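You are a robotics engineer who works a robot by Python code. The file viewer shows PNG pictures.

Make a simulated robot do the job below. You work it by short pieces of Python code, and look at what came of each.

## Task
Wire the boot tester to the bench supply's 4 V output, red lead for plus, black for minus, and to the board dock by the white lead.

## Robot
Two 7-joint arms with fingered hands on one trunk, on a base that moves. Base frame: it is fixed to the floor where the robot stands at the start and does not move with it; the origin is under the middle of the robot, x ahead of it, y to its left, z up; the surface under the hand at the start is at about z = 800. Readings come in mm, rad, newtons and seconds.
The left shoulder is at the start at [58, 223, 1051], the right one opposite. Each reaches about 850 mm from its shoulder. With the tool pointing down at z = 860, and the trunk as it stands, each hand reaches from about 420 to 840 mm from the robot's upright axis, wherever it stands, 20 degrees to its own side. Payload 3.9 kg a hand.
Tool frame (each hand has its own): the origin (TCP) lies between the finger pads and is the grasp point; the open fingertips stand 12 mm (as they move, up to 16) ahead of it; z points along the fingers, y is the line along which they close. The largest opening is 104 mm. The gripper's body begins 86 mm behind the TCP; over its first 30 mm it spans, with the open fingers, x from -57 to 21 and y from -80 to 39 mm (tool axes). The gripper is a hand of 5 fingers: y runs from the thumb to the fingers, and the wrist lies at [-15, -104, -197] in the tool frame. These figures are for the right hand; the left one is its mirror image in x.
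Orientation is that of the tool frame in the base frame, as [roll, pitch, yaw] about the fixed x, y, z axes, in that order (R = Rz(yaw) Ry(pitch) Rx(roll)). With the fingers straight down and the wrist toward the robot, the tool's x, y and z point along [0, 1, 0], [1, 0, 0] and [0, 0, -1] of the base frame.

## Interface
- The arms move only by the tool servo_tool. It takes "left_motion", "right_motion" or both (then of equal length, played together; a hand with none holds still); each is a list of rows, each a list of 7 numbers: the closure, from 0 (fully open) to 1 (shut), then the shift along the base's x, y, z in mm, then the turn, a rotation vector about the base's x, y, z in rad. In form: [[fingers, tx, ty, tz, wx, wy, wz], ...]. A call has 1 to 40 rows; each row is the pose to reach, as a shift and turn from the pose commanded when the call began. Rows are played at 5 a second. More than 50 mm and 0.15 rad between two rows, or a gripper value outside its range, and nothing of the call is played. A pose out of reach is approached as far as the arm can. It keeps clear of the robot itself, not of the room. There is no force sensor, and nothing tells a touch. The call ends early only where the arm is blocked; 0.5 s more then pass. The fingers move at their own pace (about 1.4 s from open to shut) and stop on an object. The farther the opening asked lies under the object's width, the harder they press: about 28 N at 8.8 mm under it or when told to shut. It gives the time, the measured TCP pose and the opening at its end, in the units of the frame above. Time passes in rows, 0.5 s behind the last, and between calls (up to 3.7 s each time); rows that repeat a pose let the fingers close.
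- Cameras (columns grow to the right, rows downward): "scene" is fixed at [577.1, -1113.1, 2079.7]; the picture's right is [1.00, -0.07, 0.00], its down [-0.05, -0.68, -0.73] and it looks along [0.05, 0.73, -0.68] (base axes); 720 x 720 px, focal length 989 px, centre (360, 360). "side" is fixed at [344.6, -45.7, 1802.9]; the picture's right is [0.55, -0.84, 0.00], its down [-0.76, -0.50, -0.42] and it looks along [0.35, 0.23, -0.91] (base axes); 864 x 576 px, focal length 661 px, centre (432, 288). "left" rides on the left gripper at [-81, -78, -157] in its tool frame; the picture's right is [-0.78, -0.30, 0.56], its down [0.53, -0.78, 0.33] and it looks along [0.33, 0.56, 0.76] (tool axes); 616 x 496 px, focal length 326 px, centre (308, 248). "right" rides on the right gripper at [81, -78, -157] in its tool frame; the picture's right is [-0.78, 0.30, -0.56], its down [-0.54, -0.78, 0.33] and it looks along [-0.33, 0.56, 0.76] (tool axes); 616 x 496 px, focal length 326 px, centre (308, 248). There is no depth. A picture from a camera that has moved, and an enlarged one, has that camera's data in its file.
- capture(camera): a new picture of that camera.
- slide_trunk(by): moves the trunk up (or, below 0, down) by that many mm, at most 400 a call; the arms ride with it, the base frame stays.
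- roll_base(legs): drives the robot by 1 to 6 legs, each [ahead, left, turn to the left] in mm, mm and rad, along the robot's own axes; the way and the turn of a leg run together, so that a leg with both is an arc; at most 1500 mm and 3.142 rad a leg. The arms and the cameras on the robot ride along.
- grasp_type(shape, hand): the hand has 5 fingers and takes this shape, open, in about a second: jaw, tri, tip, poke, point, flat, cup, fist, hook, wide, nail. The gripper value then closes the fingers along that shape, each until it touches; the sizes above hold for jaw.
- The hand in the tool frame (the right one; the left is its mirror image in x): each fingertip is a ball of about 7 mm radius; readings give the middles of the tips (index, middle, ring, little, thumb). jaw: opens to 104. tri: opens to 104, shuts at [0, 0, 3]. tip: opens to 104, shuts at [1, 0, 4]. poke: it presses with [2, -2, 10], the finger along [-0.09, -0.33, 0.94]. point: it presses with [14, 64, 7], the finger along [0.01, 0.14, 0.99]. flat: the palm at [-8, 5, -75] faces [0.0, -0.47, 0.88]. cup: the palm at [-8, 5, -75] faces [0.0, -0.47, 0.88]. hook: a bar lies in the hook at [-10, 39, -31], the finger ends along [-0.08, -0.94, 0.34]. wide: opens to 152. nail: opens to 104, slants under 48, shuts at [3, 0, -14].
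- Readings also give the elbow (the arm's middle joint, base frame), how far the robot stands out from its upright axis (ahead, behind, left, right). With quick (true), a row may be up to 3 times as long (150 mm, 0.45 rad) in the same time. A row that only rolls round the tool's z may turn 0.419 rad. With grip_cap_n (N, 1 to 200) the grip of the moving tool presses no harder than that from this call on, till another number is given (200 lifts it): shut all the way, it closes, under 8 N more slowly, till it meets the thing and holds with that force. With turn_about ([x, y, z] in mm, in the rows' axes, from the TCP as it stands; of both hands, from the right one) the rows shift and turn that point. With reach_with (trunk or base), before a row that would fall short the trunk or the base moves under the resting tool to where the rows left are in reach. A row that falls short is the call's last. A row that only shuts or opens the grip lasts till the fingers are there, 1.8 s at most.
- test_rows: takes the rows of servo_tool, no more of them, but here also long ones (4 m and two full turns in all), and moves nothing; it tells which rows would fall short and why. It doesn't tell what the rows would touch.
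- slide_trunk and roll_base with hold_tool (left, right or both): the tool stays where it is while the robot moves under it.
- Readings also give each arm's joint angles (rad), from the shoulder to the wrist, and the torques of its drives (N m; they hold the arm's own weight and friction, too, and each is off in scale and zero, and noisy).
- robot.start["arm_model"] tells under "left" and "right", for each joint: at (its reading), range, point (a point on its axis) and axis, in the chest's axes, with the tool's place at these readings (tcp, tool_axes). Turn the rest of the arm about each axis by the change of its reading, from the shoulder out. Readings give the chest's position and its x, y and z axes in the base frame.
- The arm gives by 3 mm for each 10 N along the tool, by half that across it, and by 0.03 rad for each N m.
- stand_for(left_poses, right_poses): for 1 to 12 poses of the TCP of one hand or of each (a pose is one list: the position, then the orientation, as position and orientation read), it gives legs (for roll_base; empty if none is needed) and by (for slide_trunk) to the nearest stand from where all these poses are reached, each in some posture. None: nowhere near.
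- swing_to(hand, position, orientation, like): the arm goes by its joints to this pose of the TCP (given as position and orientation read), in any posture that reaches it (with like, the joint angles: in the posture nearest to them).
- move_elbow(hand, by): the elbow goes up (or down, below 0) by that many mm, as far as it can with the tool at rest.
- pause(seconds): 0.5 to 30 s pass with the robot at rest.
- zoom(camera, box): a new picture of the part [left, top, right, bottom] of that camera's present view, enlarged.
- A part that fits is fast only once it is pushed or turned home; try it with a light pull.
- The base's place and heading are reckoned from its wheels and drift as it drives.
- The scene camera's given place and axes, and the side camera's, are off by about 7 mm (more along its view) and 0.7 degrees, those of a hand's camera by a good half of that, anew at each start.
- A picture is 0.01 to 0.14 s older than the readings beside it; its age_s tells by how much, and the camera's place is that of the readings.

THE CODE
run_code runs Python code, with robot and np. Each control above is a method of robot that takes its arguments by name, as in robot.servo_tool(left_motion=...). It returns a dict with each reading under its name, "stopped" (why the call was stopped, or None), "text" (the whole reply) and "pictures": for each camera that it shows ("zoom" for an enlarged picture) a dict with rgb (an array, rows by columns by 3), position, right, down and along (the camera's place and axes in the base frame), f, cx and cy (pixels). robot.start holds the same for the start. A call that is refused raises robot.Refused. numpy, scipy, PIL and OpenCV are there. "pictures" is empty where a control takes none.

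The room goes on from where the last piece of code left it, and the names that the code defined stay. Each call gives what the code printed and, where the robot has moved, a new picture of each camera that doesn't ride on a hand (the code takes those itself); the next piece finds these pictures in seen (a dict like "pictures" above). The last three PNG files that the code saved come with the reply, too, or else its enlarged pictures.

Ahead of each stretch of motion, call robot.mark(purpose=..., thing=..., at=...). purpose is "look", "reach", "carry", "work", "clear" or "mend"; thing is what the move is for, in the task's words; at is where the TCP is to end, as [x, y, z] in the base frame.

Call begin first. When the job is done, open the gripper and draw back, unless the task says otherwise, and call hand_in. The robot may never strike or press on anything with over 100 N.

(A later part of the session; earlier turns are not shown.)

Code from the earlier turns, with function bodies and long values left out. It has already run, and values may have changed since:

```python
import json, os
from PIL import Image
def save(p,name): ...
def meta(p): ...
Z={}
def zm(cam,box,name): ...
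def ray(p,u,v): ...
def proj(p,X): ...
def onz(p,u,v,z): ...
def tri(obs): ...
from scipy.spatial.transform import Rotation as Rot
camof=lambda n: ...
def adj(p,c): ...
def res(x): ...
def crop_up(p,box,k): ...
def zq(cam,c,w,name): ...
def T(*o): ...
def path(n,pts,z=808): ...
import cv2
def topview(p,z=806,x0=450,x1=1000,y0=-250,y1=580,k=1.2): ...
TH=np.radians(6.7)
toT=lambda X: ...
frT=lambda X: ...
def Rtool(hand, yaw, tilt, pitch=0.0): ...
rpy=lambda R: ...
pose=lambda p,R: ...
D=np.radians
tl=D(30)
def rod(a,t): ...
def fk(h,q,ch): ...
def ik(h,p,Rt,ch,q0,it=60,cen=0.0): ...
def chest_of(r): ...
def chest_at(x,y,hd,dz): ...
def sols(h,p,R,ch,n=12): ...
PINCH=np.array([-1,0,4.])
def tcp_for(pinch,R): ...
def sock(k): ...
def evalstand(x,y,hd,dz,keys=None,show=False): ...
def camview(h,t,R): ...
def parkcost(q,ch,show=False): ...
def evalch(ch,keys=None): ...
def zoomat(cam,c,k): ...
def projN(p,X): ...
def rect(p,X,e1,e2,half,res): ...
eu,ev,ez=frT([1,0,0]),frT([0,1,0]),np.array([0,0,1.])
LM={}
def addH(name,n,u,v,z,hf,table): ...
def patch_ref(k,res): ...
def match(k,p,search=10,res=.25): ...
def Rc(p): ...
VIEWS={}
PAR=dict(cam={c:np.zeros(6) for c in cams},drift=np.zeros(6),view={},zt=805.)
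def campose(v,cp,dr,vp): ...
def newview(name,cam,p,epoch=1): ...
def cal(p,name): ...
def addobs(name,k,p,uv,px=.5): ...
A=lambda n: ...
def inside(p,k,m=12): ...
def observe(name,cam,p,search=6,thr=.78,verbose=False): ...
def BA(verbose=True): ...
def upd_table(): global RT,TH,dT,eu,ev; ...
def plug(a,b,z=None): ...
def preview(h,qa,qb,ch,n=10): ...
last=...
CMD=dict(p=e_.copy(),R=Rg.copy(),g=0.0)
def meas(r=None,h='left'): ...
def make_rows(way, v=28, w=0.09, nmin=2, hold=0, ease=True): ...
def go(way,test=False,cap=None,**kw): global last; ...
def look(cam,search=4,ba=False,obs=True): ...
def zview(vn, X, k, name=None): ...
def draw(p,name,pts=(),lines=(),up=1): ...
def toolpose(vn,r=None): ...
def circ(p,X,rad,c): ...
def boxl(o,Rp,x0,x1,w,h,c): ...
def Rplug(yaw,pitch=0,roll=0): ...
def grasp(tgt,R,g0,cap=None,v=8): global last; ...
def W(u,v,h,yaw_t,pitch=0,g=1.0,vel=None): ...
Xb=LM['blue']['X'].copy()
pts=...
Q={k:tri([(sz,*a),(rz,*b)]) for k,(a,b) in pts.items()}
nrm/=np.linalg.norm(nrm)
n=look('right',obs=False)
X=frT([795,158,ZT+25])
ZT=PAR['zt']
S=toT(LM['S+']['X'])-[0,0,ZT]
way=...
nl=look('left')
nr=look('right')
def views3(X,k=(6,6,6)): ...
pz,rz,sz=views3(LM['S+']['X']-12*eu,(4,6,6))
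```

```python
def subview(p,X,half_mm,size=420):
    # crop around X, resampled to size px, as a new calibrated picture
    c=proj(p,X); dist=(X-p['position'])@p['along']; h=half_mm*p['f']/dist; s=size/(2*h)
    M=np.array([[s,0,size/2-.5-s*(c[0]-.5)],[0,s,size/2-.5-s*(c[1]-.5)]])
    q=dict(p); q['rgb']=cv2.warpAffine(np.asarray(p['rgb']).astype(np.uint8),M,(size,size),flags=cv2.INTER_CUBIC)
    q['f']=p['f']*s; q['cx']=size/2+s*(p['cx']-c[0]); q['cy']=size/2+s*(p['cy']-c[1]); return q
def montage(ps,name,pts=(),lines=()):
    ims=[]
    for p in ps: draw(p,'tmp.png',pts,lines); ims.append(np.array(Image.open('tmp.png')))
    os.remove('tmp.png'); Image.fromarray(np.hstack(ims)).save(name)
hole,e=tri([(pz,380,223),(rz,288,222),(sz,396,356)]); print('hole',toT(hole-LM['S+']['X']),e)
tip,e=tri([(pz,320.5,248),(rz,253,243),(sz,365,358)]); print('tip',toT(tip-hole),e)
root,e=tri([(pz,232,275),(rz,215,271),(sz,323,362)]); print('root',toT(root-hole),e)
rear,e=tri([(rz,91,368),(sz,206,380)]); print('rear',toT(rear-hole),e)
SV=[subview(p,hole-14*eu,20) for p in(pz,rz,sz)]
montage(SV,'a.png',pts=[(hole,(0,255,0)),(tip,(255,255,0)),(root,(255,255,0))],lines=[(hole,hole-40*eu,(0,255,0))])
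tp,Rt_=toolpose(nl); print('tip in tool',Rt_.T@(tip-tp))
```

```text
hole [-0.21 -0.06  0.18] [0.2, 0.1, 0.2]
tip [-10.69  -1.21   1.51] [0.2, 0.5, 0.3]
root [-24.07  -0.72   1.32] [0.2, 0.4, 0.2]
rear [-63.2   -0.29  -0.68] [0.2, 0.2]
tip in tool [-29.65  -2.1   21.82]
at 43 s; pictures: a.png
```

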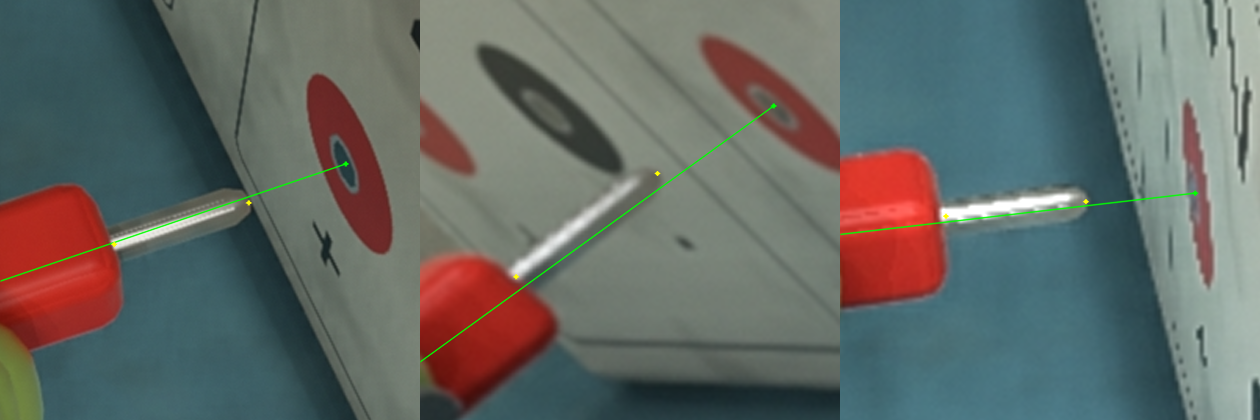

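```python
def shifted(tip,newtip,dyaw=0,dpitch=0,droll=0):
    dR=(Rot.from_rotvec(ez*D(dyaw))*Rot.from_rotvec(-ev*D(dpitch))*Rot.from_rotvec(eu*D(droll))).as_matrix()
    p,_=meas(); return CMD['p']+(newtip+dR@(p-tip)-p),dR@CMD['R']
p_,R_=shifted(tip,hole-2.0*eu,1.0,-2.2)
go([(p_,R_,1.0)],v=4)
def relook(X,k=(5,6,6)):
    global nl,nr,pz,rz,sz
    nl2=look('left',obs=False); nr2=look('right',obs=False)
    # keep the last fitted view corrections, then pin each picture on the socket itself
    PAR['view'][nl2]=PAR['view'][nl].copy(); PAR['view'][nr2]=PAR['view'][nr].copy(); nl,nr=nl2,nr2
    pz,rz,sz=views3(X,k)
relook(hole-10*eu)
SV=[subview(p,hole-8*eu,14) for p in(pz,rz,sz)]
montage(SV,'a.png'); montage(SV,'b.png',pts=[(hole,(0,255,0))],lines=[(hole,hole-40*eu,(0,255,0))])
```

```text
4 rows; t 44.1 stopped None | pos [579.7 392.  847.9] err(table) [ 0.19  0.37 -0.16] rot err deg [ 0.03  0.02 -0.17] open 7.6
  q [1.763, 1.419, -2.189, 1.817, -2.562, 1.105, -0.635] elbow [ 258.  286. 1153.] tips [-2.2, 9.9, 3.8] [-1.1, -12.0, 3.0] tq [7.59, -3.17, 5.42, 0.85, -0.71, 0.02, -0.09]
at 44 s; pictures: scene, side, a.png, b.png
```

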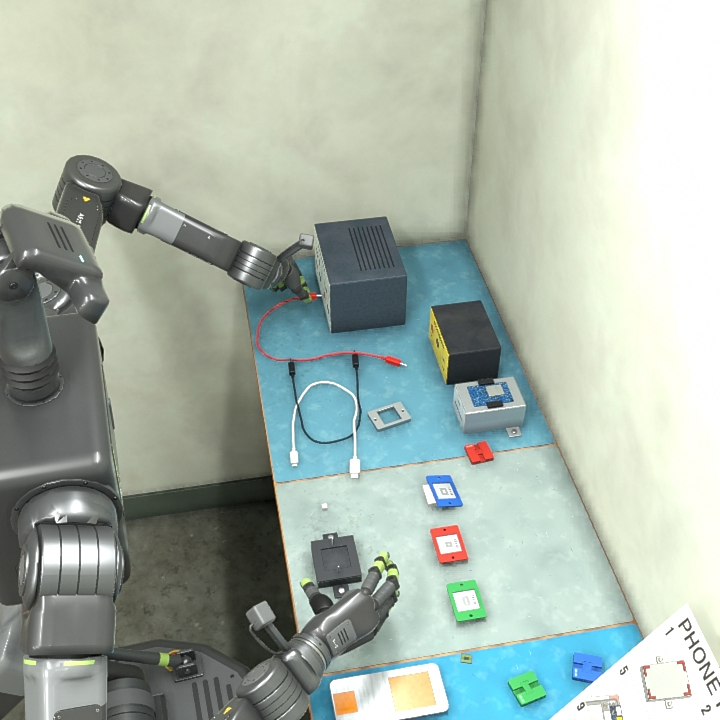

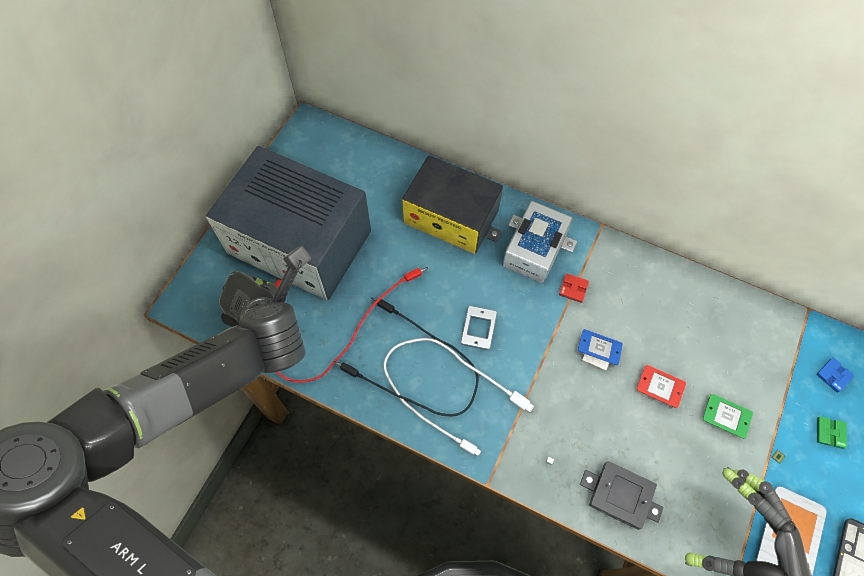

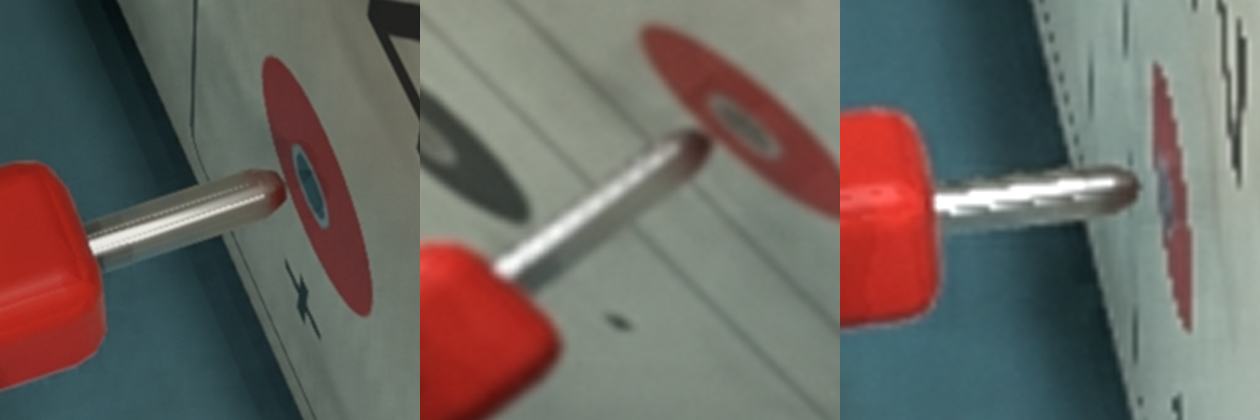

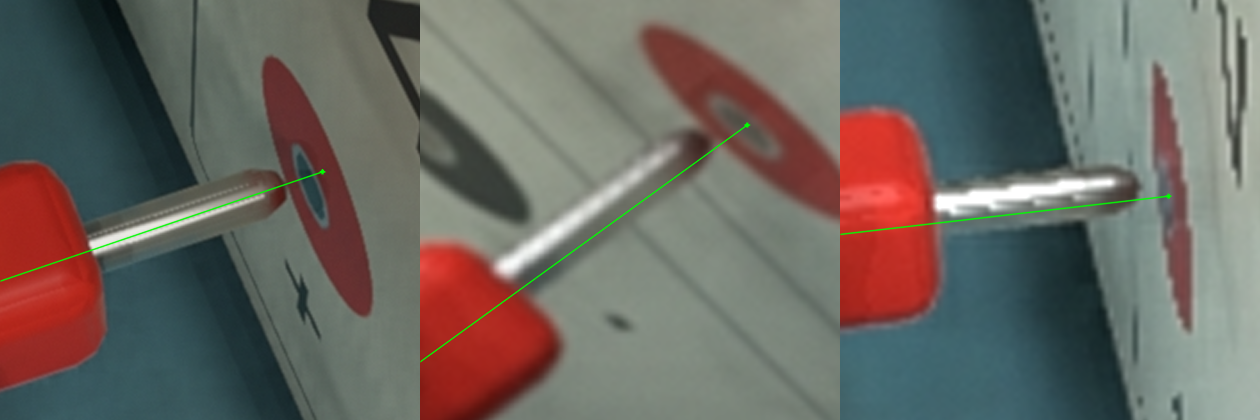

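```python
def align(SV,obs,X):
    # obs per view: (hole px, tip px, root px) in the montage; gives tip and root relative to the hole (table axes)
    ps=[]
    for i,(p,o) in enumerate(zip(SV,obs)):
        if o is None: continue
        w=p['rgb'].shape[1]; o=[None if a is None else np.array(a,float)-[w*i,0] for a in o]; q=dict(p); dd=o[0]-proj(p,X); q['cx']+=dd[0]; q['cy']+=dd[1]; ps.append((q,o))
    out=[]
    for j in range(1,len(ps[0][1])):
        P_,e=tri([(q,*o[j]) for q,o in ps if o[j] is not None]); out.append(P_); print(j,toT(P_-X),e)
    if len(out)>1:
        d=toT(out[0]-out[1]); print('yaw',np.degrees(np.arctan2(d[1],d[0])).round(1),'pitch',np.degrees(np.arctan2(d[2],d[0])).round(1))
    return out
tip,root=align(SV,[((310,186),(286,186),(92,247)),((744,126),(710,135),(508,279)),((1166,196),(1139,187),(935,208))],hole)
p1,R_=shifted(tip,hole-1.0*eu+frT([0,0,0]))
p2=p1+eu*(1+14+1.5)
robot.mark(purpose='work',thing='red plug into the supply 4 V plus socket',at=[float(v) for v in p2])
go([(p1,R_,1.0,1.0),(p1+eu*4,R_,1.0,2),(p2,R_,1.0,3)],hold=1)
relook(hole-15*eu,(4,6,6))
SV=[subview(p,hole-14*eu,24) for p in(pz,rz,sz)]
montage(SV,'a.png',pts=[(hole,(0,255,0))])
```

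```text
1 [-1.7   0.22  0.81] [0.0, 0.0, 0.1]
2 [-15.3    0.5    0.85] [0.0, 0.1, 0.2]
yaw -1.1 pitch -0.2
10 rows; t 46.2 stopped None | pos [591.2 393.7 847. ] err(table) [-5.38  1.   -0.25] rot err deg [0.07 0.08 0.03] open 7.3
  q [1.747, 1.37, -2.178, 1.766, -2.538, 1.096, -0.632] elbow [ 272.  280. 1153.] tips [-1.5, 9.0, 3.9] [1.2, -11.3, 1.9] tq [10.15, -5.73, 7.46, 0.42, -1.22, -1.06, 0.06]
at 46 s; pictures: scene, side, a.png
```

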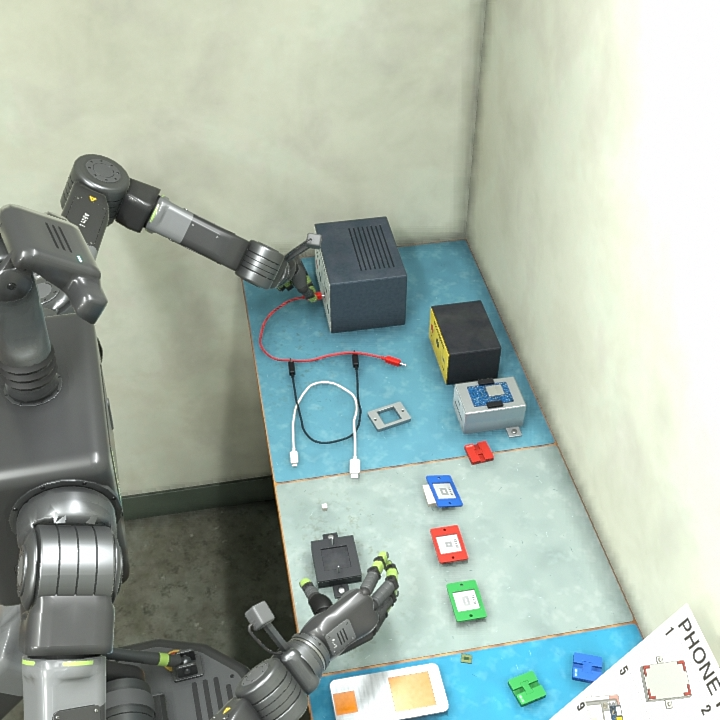

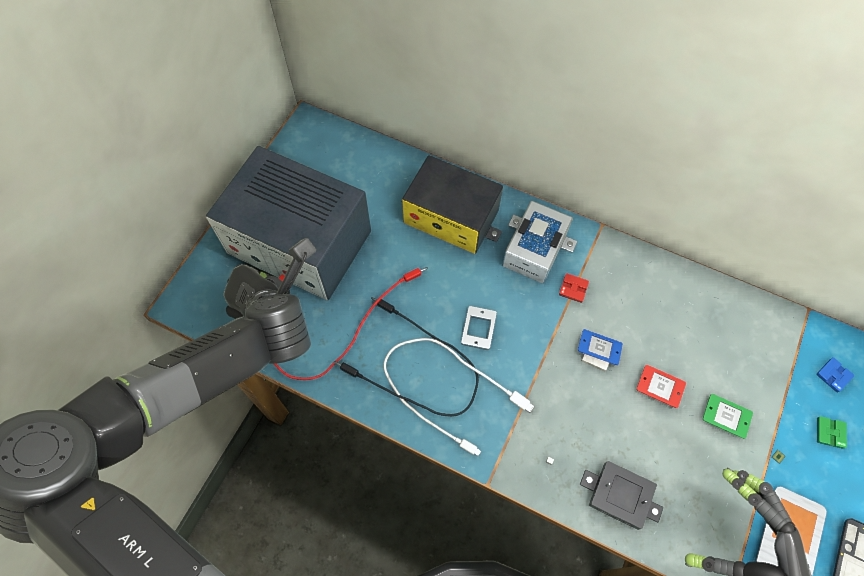

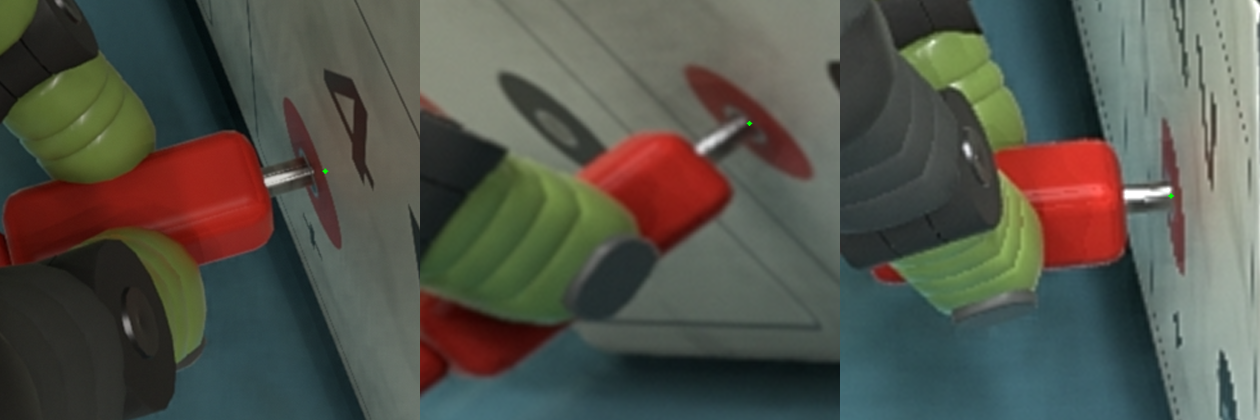

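```python
def force(r,tq0):
    t,R,P,Ax=fk('left',r['left_joint angles'],chest_of(r)); J=np.cross(Ax,t+R@PINCH-P)/1000
    dt=np.array(r['left_joint torques'])-tq0; Wt=1/np.array([.6,.6,.5,.4,.1,.1,.06]); F=np.linalg.lstsq(J*Wt[:,None],dt*Wt,rcond=None)[0]; return toT(F),(dt-J@F)
tq0=np.array([7.59,-3.17,5.42,0.85,-0.71,0.02,-0.09])
print(force(last,tq0))
SV=[subview(p,hole-24*eu,34,600) for p in(pz,rz,sz)]
def pin_on(p,px,X):
    q=dict(p); dd=np.array(px)-proj(p,X); q['cx']+=dd[0]; q['cy']+=dd[1]; return q
Ls=boxl(hole,Rplug(TH),-5.7-30,-5.7,11,11,(255,255,0))+[(hole,hole-60*eu,(0,255,0))]
montage(SV,'a.png',lines=Ls)
```

```text
(array([ 7.1 ,  0.25, -0.92]), array([ 0.77, -0.15,  0.14, -0.44,  0.09, -0.01, -0.03]))
at 46 s; pictures: a.png
```

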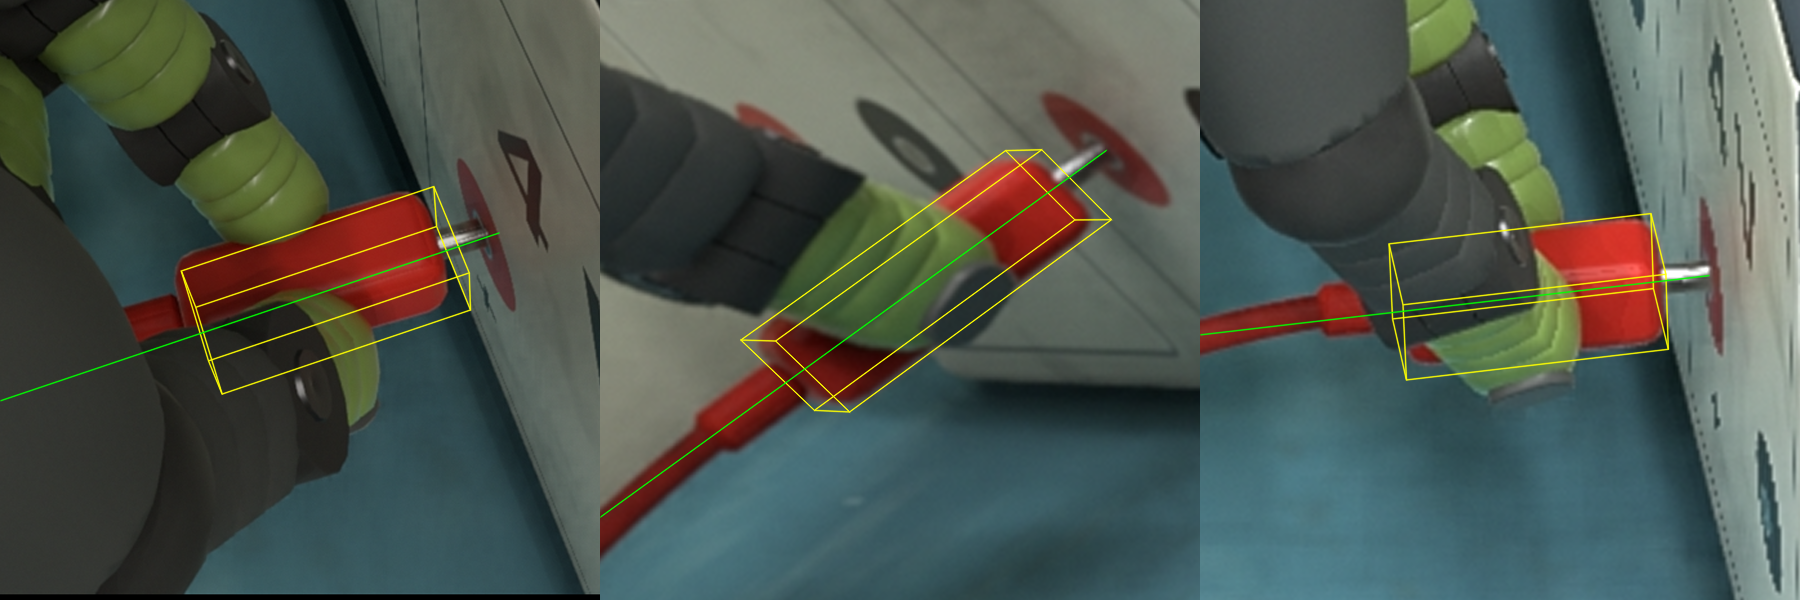

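```python
go([(CMD['p']+eu*8-ev*1.0,CMD['R'],1.0,2.5)],hold=1); print(force(last,tq0))
relook(hole-15*eu,(4,6,6))
SV=[subview(p,hole-14*eu,24) for p in(pz,rz,sz)]
montage(SV,'a.png',pts=[(hole,(0,255,0))])
```

```text
6 rows; t 47.6 stopped None | pos [593.7 395.7 848. ] err(table) [-10.68   3.7    0.75] rot err deg [0.03 0.36 0.32] open 7.3
  q [1.742, 1.351, -2.175, 1.745, -2.52, 1.1, -0.635] elbow [ 278.  283. 1158.] tips [-1.5, 9.0, 3.9] [2.8, -10.8, 2.2] tq [12.32, -8.89, 9.32, 0.49, -1.91, -2.43, 0.21]
(array([15.84,  0.46, -2.7 ]), array([ 1.03, -0.32, -0.11, -0.46,  0.05, -0.01, -0.09]))
at 48 s; pictures: scene, side, a.png
```

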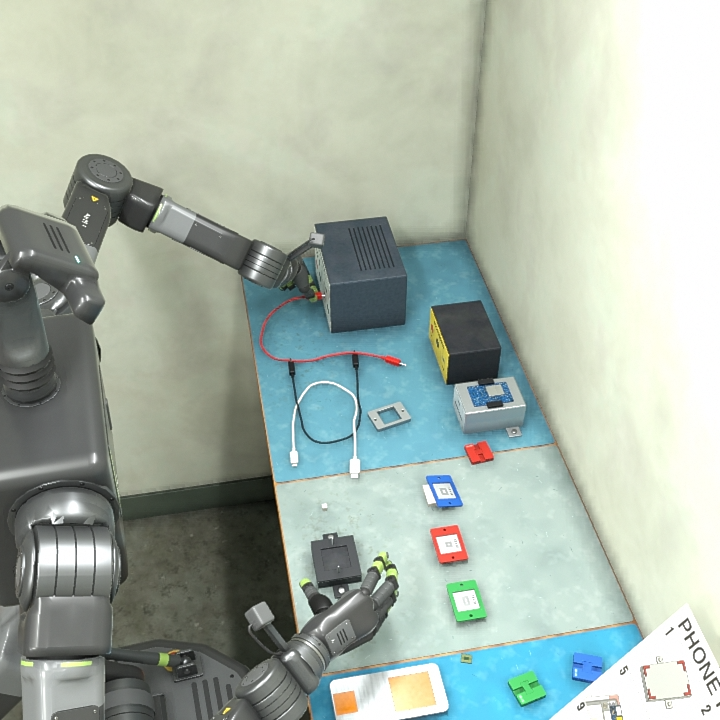

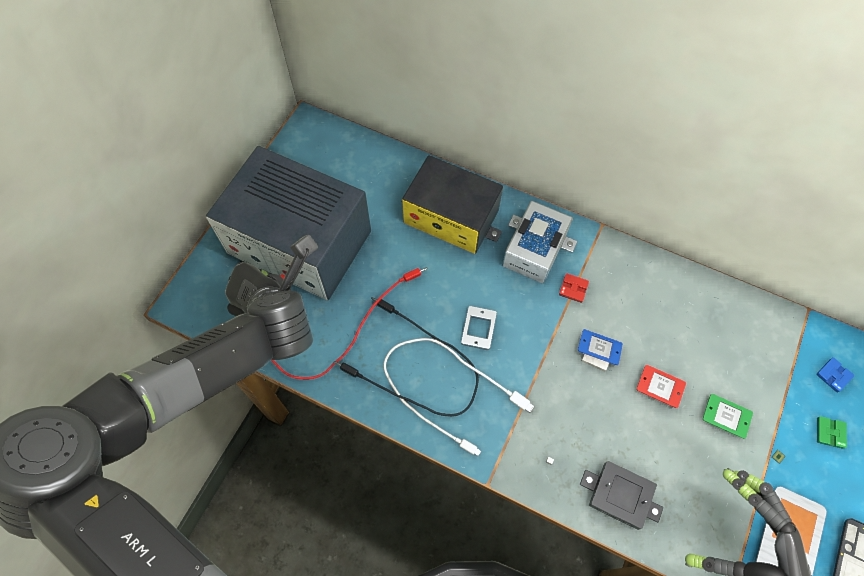

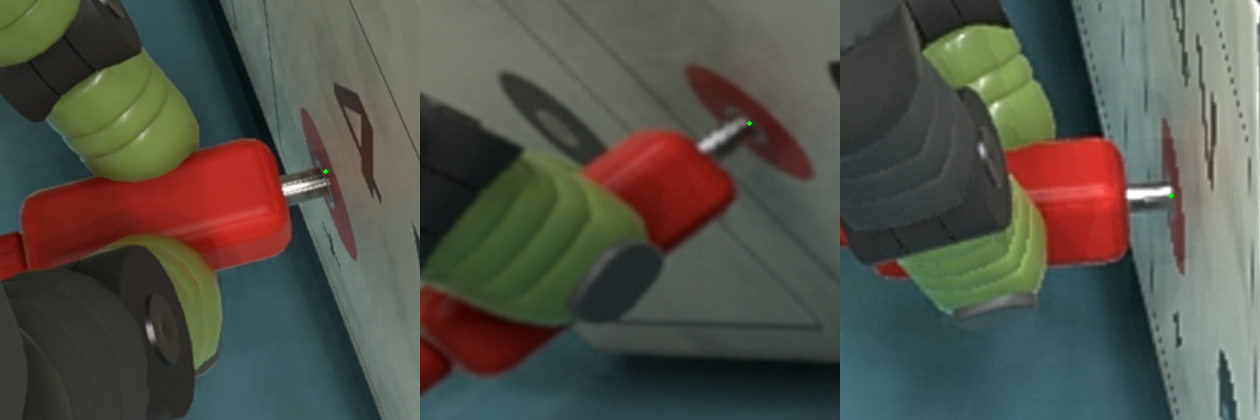

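```python
print(observe(nl,'left',Z[nl],4),observe(nr,'right',Z[nr],4)); BA(False)
pz,rz,sz=cal(Z['pz'],nl),cal(Z['rz'],nr),cal(Z['sz'],'scene')
hole=LM['S+']['X']-0.2*eu+0.15*ez
SV=[subview(p,hole-24*eu,34,600) for p in(pz,rz,sz)]
Rp=Rplug(TH-D(3.5),D(0))
o=hole+2*eu
Ls=boxl(o,Rp,-7.2-30,-7.2,11,11,(255,255,0))+[(hole,hole-60*eu,(0,255,0)),(o,o-60*Rp[:,0],(0,255,255))]
montage(SV,'a.png',lines=Ls)
```

```text
4 24
at 48 s; pictures: a.png
```

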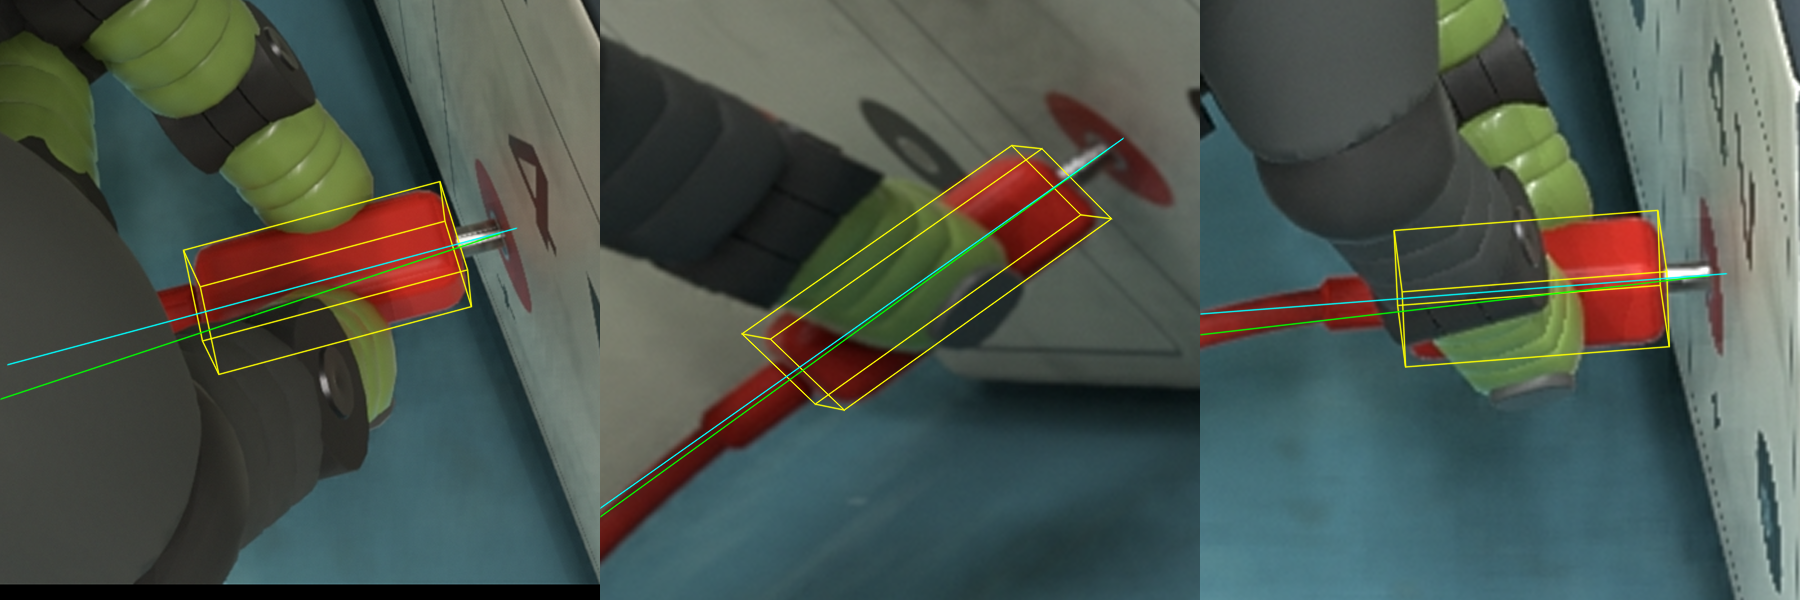

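```python
p_,R_=shifted(hole,hole-0.7*ev,3.5,0)
go([(p_,R_,1.0,1.0)],nmin=4,hold=1); print(force(last,tq0))
relook(hole-15*eu,(4,6,6))
SV=[subview(p,hole-24*eu,34,600) for p in(pz,rz,sz)]
montage(SV,'a.png',lines=[(hole,hole-60*eu,(0,255,0))])
```

```text
5 rows; t 48.9 stopped None | pos [596.4 393.3 847.3] err(table) [-8.05  3.14  0.05] rot err deg [0.09 0.5  0.71] open 7.0
  q [1.735, 1.319, -2.164, 1.74, -2.498, 1.164, -0.581] elbow [ 288.  281. 1156.] tips [-1.2, 9.0, 4.0] [5.8, -9.7, 0.8] tq [11.79, -8.59, 8.61, 1.55, -1.42, -2.49, 0.01]
(array([12.67, -2.46, -2.4 ]), array([ 1.44, -0.03, -0.11, -0.63,  0.06, -0.04, -0.15]))
at 49 s; pictures: scene, side, a.png
```

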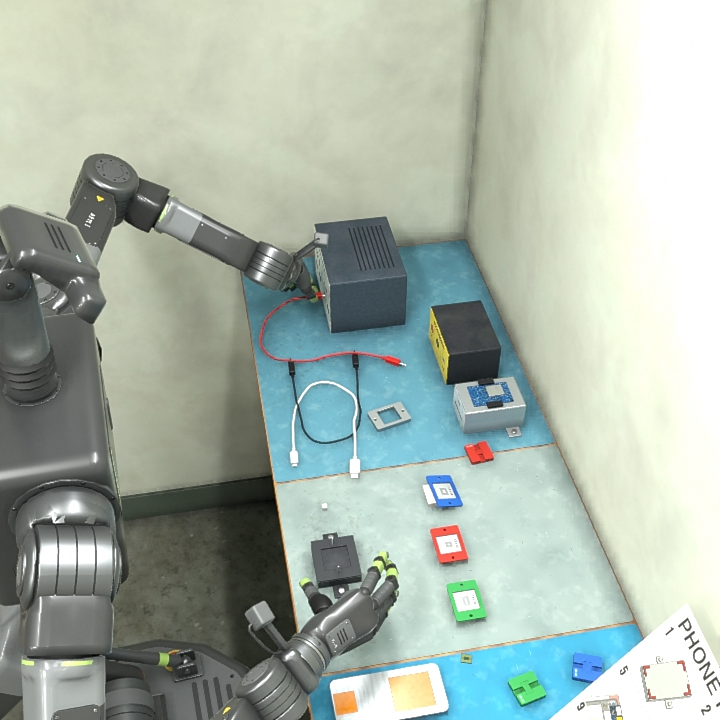

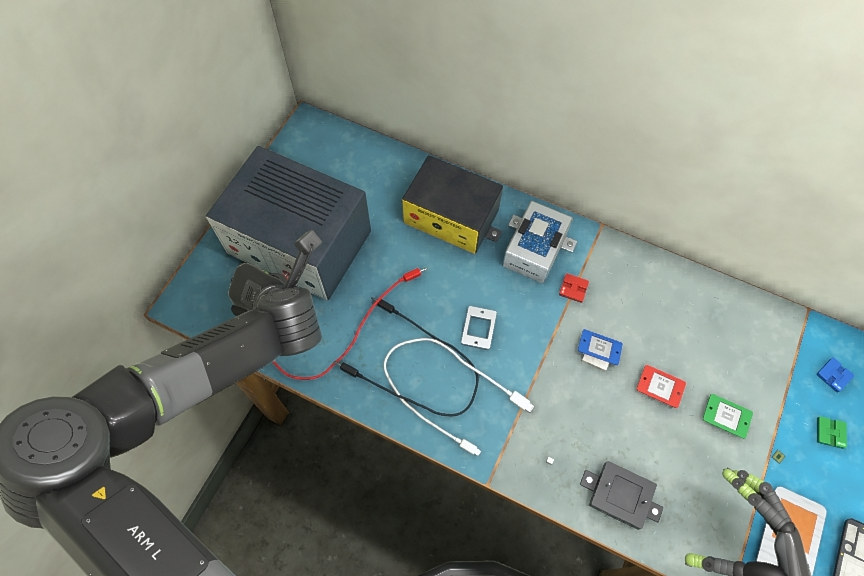

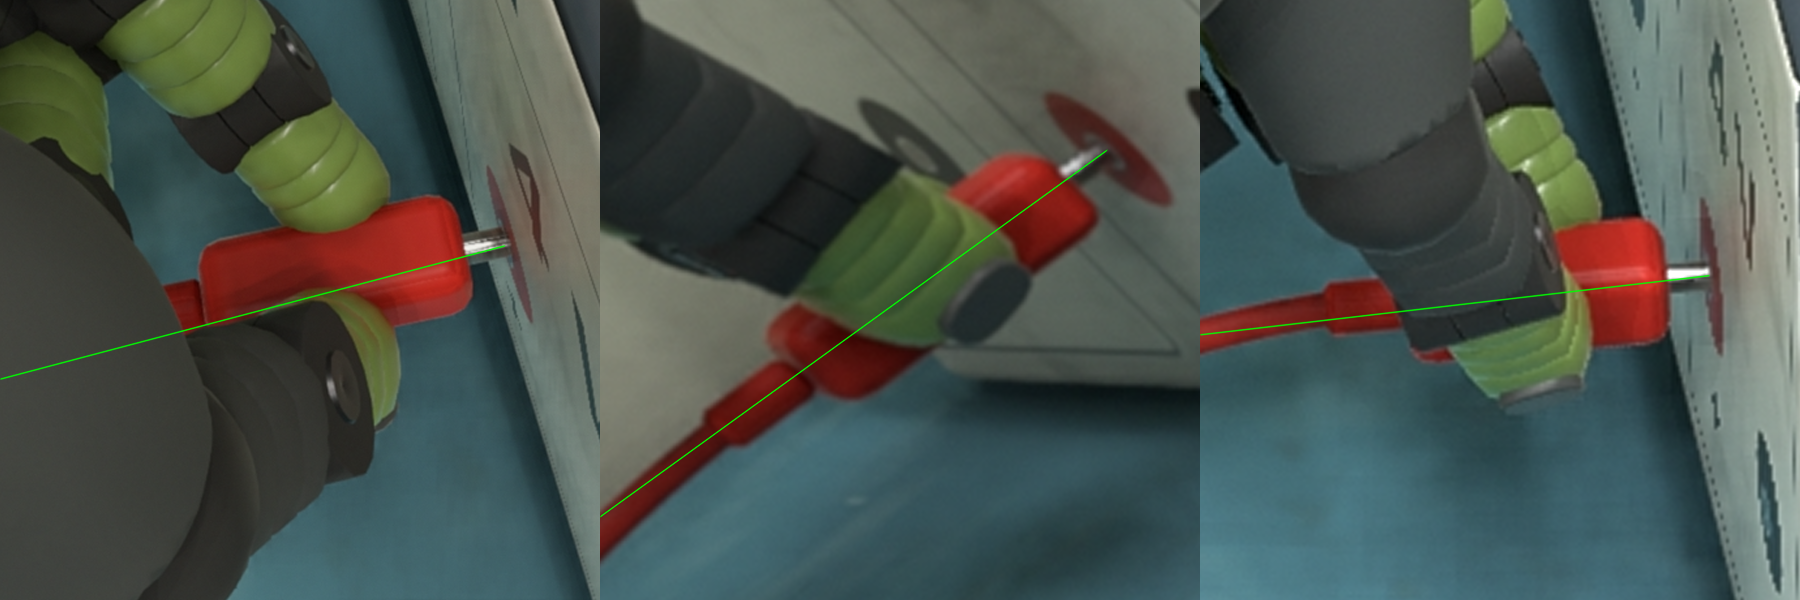

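```python
go([(CMD['p']-4*ev+1*eu,CMD['R'],1.0,1.0)],nmin=4,hold=1); print(force(last,tq0))
relook(hole-15*eu,(4,6,6))
SV=[subview(p,hole-24*eu,34,600) for p in(pz,rz,sz)]
montage(SV,'a.png',lines=[(hole,hole-60*eu,(0,255,0))])
```

```text
7 rows; t 50.4 stopped None | pos [600.2 390.7 849. ] err(table) [-5.56  4.14  1.75] rot err deg [0.17 0.34 0.62] open 6.9
  q [1.731, 1.312, -2.162, 1.744, -2.501, 1.171, -0.572] elbow [ 291.  281. 1157.] tips [-1.0, 10.5, 3.6] [3.0, -9.7, 2.0] tq [10.56, -8.0, 7.55, 3.54, -0.75, -2.0, -0.08]
(array([ 5.99, -6.55,  0.55]), array([ 1.03, -0.12, -0.4 , -0.28,  0.02, -0.02, -0.07]))
at 50 s; pictures: scene, side, a.png
```

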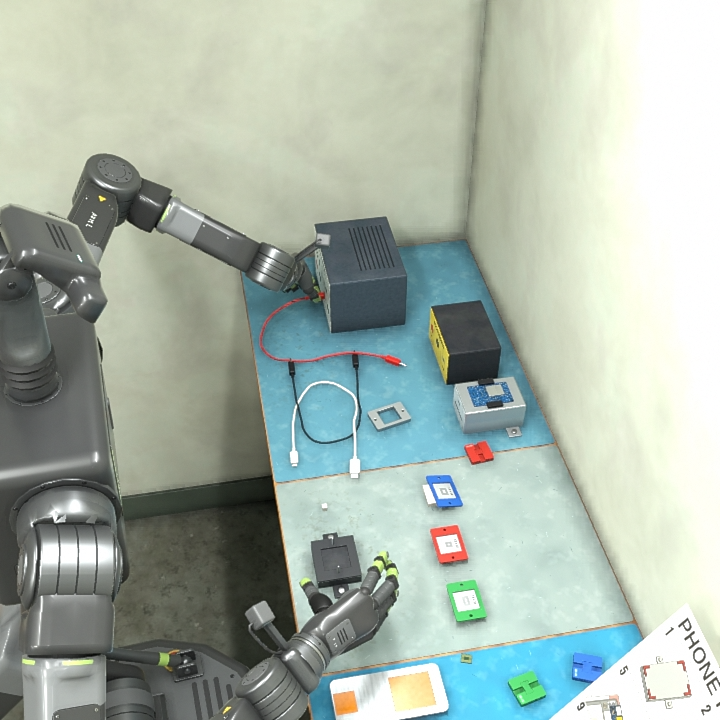

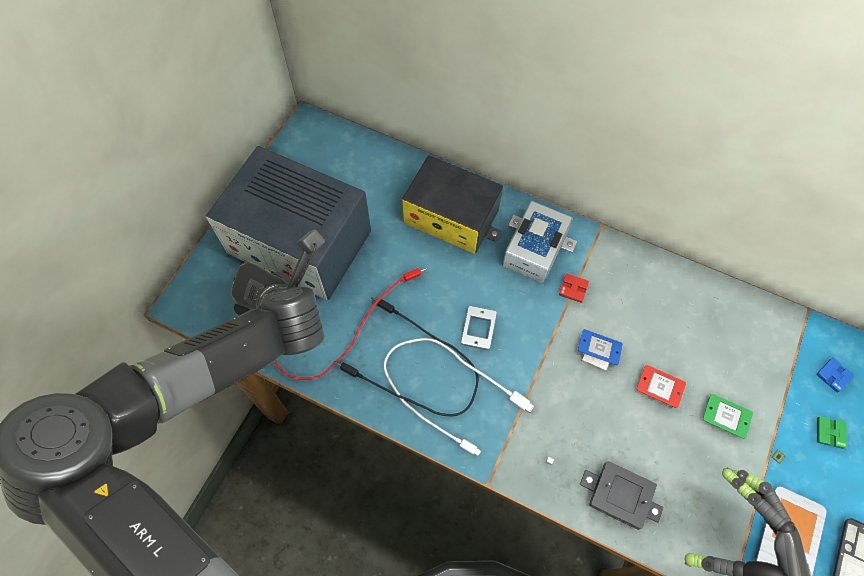

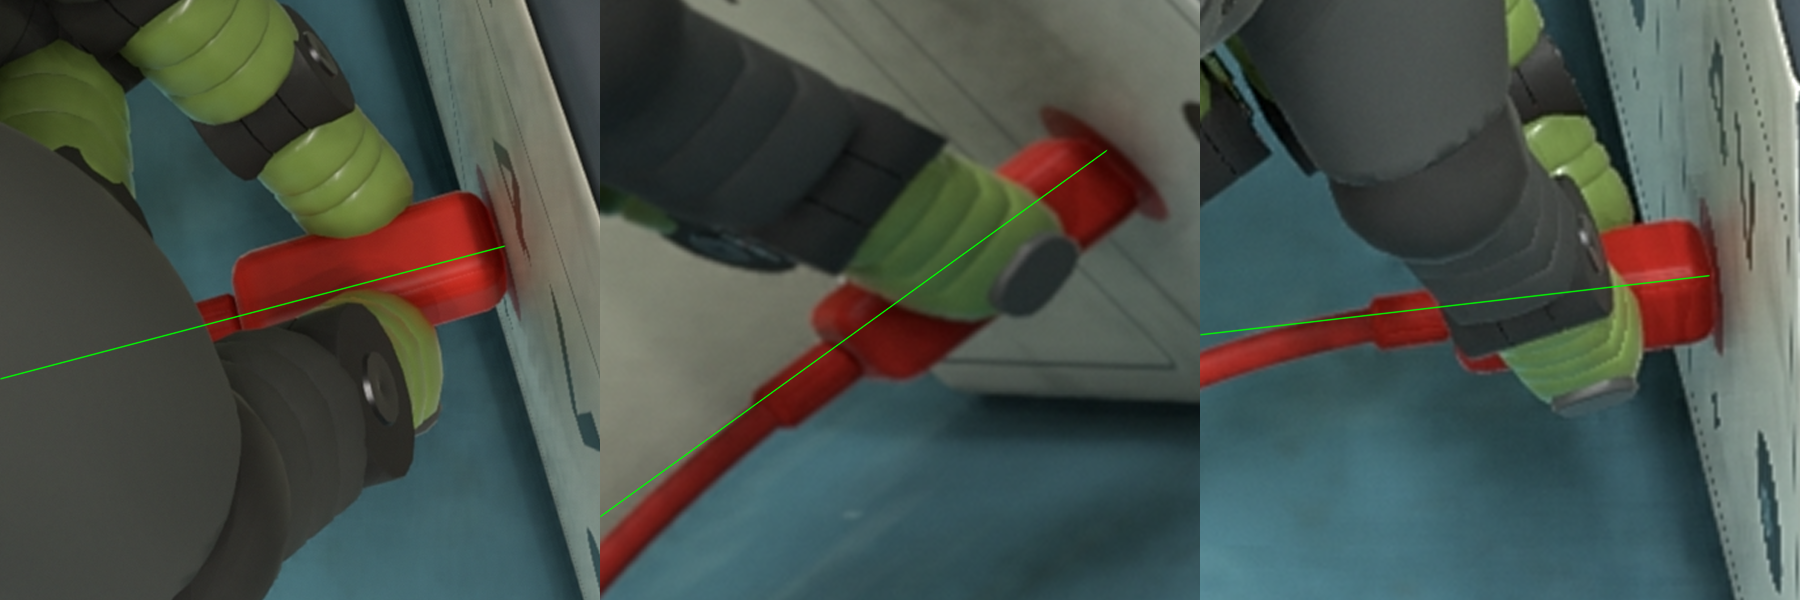

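```python
pm,Rm=meas(); pc=CMD['p'].copy()
go([(pc+2.5*ev+1.0*ez,CMD['R'],1.0,2.0),(pm-4.0*eu+0.3*ev,CMD['R'],1.0,3.0)],hold=1); print(force(last,tq0))
relook(hole-15*eu,(4,6,6))
SV=[subview(p,hole-14*eu,24,500) for p in(pz,rz,sz)]
montage(SV,'a.png',pts=[(hole,(0,255,0))])
```

```text
8 rows; t 52.2 stopped None | pos [598.6 392.8 847.8] err(table) [ 2.65  1.97 -1.2 ] rot err deg [ 0.09 -0.03 -0.03] open 7.1
  q [1.733, 1.337, -2.157, 1.761, -2.517, 1.159, -0.579] elbow [ 282.  282. 1155.] tips [-1.6, 9.1, 4.2] [0.7, -10.7, 2.4] tq [8.21, -1.41, 4.99, 1.79, -0.28, 0.34, -0.22]
(array([-5.01, -2.73,  3.08]), array([ 0.83,  1.16, -0.14, -0.12,  0.03, -0.08, -0.03]))
at 52 s; pictures: scene, side, a.png
```

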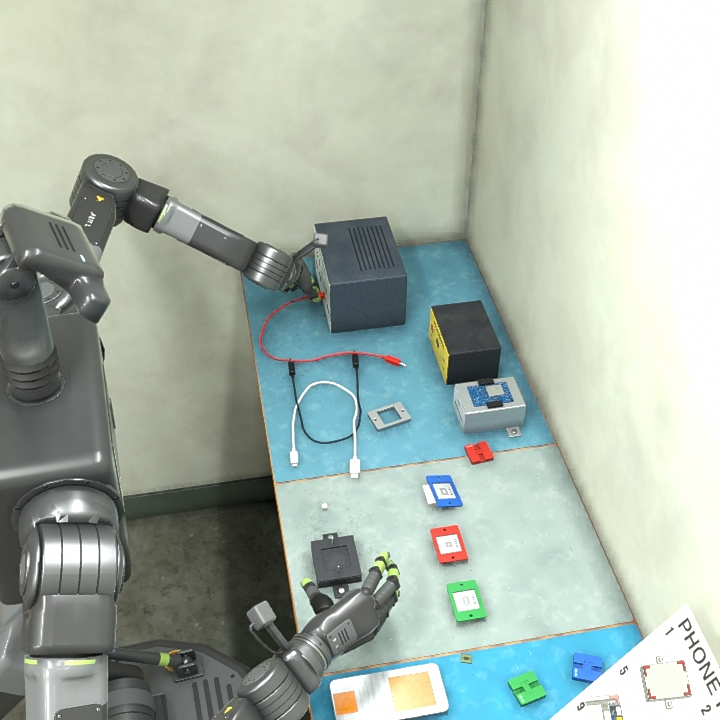

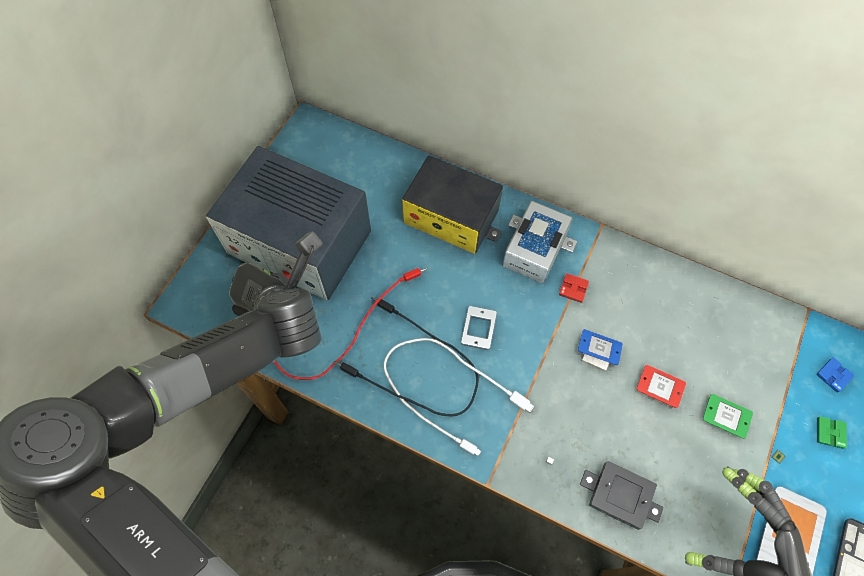

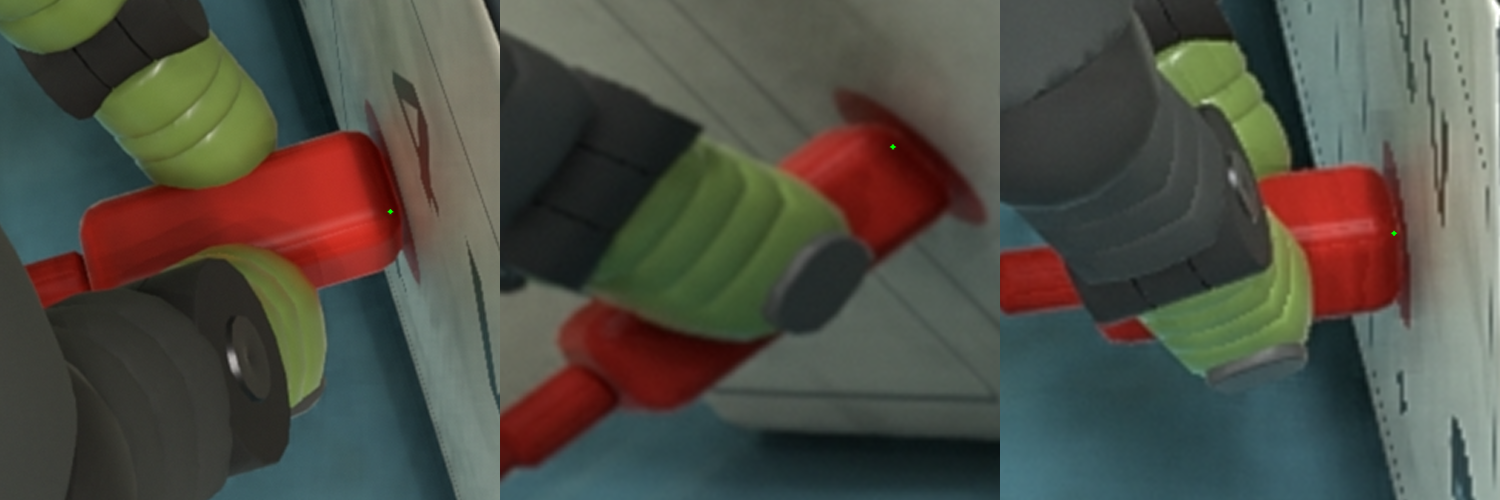

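```python
X=frT([765,145,ZT+6])
a=zview('side',X,6,'kz'); b=zview('scene',X,6,'sz'); c=zview(nr,X,6,'rz')
SV=[subview(p,X,45,500) for p in(a,b,c)]; montage(SV,'a.png')
```

```text
at 52 s; pictures: a.png
```

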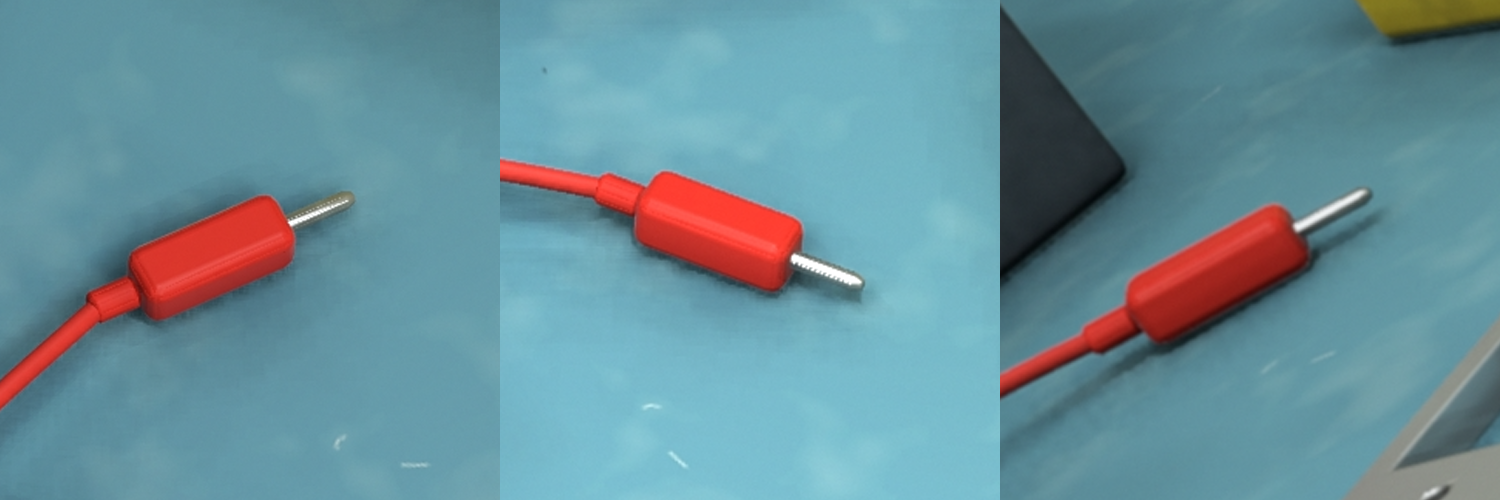

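```python
def tri_m(SV,pxs):
    w=SV[0]['rgb'].shape[1]; return tri([(p,px[0]-w*i,px[1]) for i,(p,px) in enumerate(zip(SV,pxs)) if px is not None])
tipP,e1=tri_m(SV,[(355,197),(865,285),(1373,191)]); endP,e2=tri_m(SV,[(92,306),(598,188),(1088,341)])
d=tipP-endP; yaw=np.arctan2(d[1],d[0]); print(toT(tipP)-[0,0,ZT],toT(endP)-[0,0,ZT],e1,e2,np.degrees(yaw-TH),np.linalg.norm(d))
d1=np.array([np.cos(yaw),np.sin(yaw),0]); g1=tipP-d1*32; g1[2]=ZT+7.3; Rg=Rtool('left',yaw,tl); gt=toT(g1); yt=np.degrees(yaw-TH)
def release(g=.77):
    global last
    r=robot.servo_tool(left_motion=[[g,0,0,0,0,0,0]]); last=r; CMD['g']=g; print('open',r['left_opening'],r['t'])
def go_rel(way,g=.77,**kw):
    # open first, then flow on in the same call
    global last
    CMD['g']=g; rows=[[g,0.,0.,0.,0.,0.,0.]]+make_rows(way,**kw)
    print(robot.test_rows(left_motion=rows)['text'].split('\n')[0])
    r=robot.servo_tool(left_motion=rows); last=r; CMD.update(p=np.array(way[-1][0],float),R=way[-1][1].copy(),g=way[-1][2])
    p,R=meas(r); print(len(rows),'rows; t',r['t'],'stopped',r['stopped'],'| pos',p,'err(table)',toT(p-CMD['p']),'open',r['left_opening'],'q',r['left_joint angles'],'elbow',toT(r['left_elbow']).round())
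robot.mark(purpose='reach',thing='red lead, second plug',at=[float(v) for v in tcp_for(g1,Rg)])
way=[W(630,321,68,3,0,.77,14),W(612,265,108,-3,0,.74),W(660,180,108,-20,0,.72),W(gt[0]-12,gt[1]+6,60,yt,0,.72),W(gt[0],gt[1],29,yt,0,.72,16)]
go_rel(way)
nl=look('left'); BA(False)
pz=zview(nl,g1+[0,0,8],3.5,'pz'); sz=zview('scene',g1+[0,0,20],6,'sz')
def fingers(vn):
    tp,Rt_=toolpose(vn); return [tp+Rt_@np.array(last['left_fingertips'][i]) for i in(0,4)]
tips=fingers(nl); SV=[subview(p,g1+[0,0,8],42,560) for p in(pz,sz)]
montage(SV,'a.png',lines=sum([circ(pz,X,7,(0,0,255)) for X in tips],[])+[(tipP,endP,(0,255,255))])
draw(zview('scene',hole-15*eu,6),'b.png')
```

```text
[783.96 133.7    3.63] [741.7  165.33   6.31] [0.4, 0.7, 0.5] [0.6, 0.5, 0.3] -36.80972354795235 52.85297016110202
every row is in reach
17 rows; t 57.1 stopped None | pos [733.6 238.1 834.6] err(table) [-0.38 -0.26  0.85] open 28.4 q [1.607, 1.07, -2.061, 1.662, -2.587, 0.733, -0.878] elbow [ 366.  252. 1146.]
Lv19 landmarks 7
at 57 s; pictures: scene, side, a.png, b.png
```

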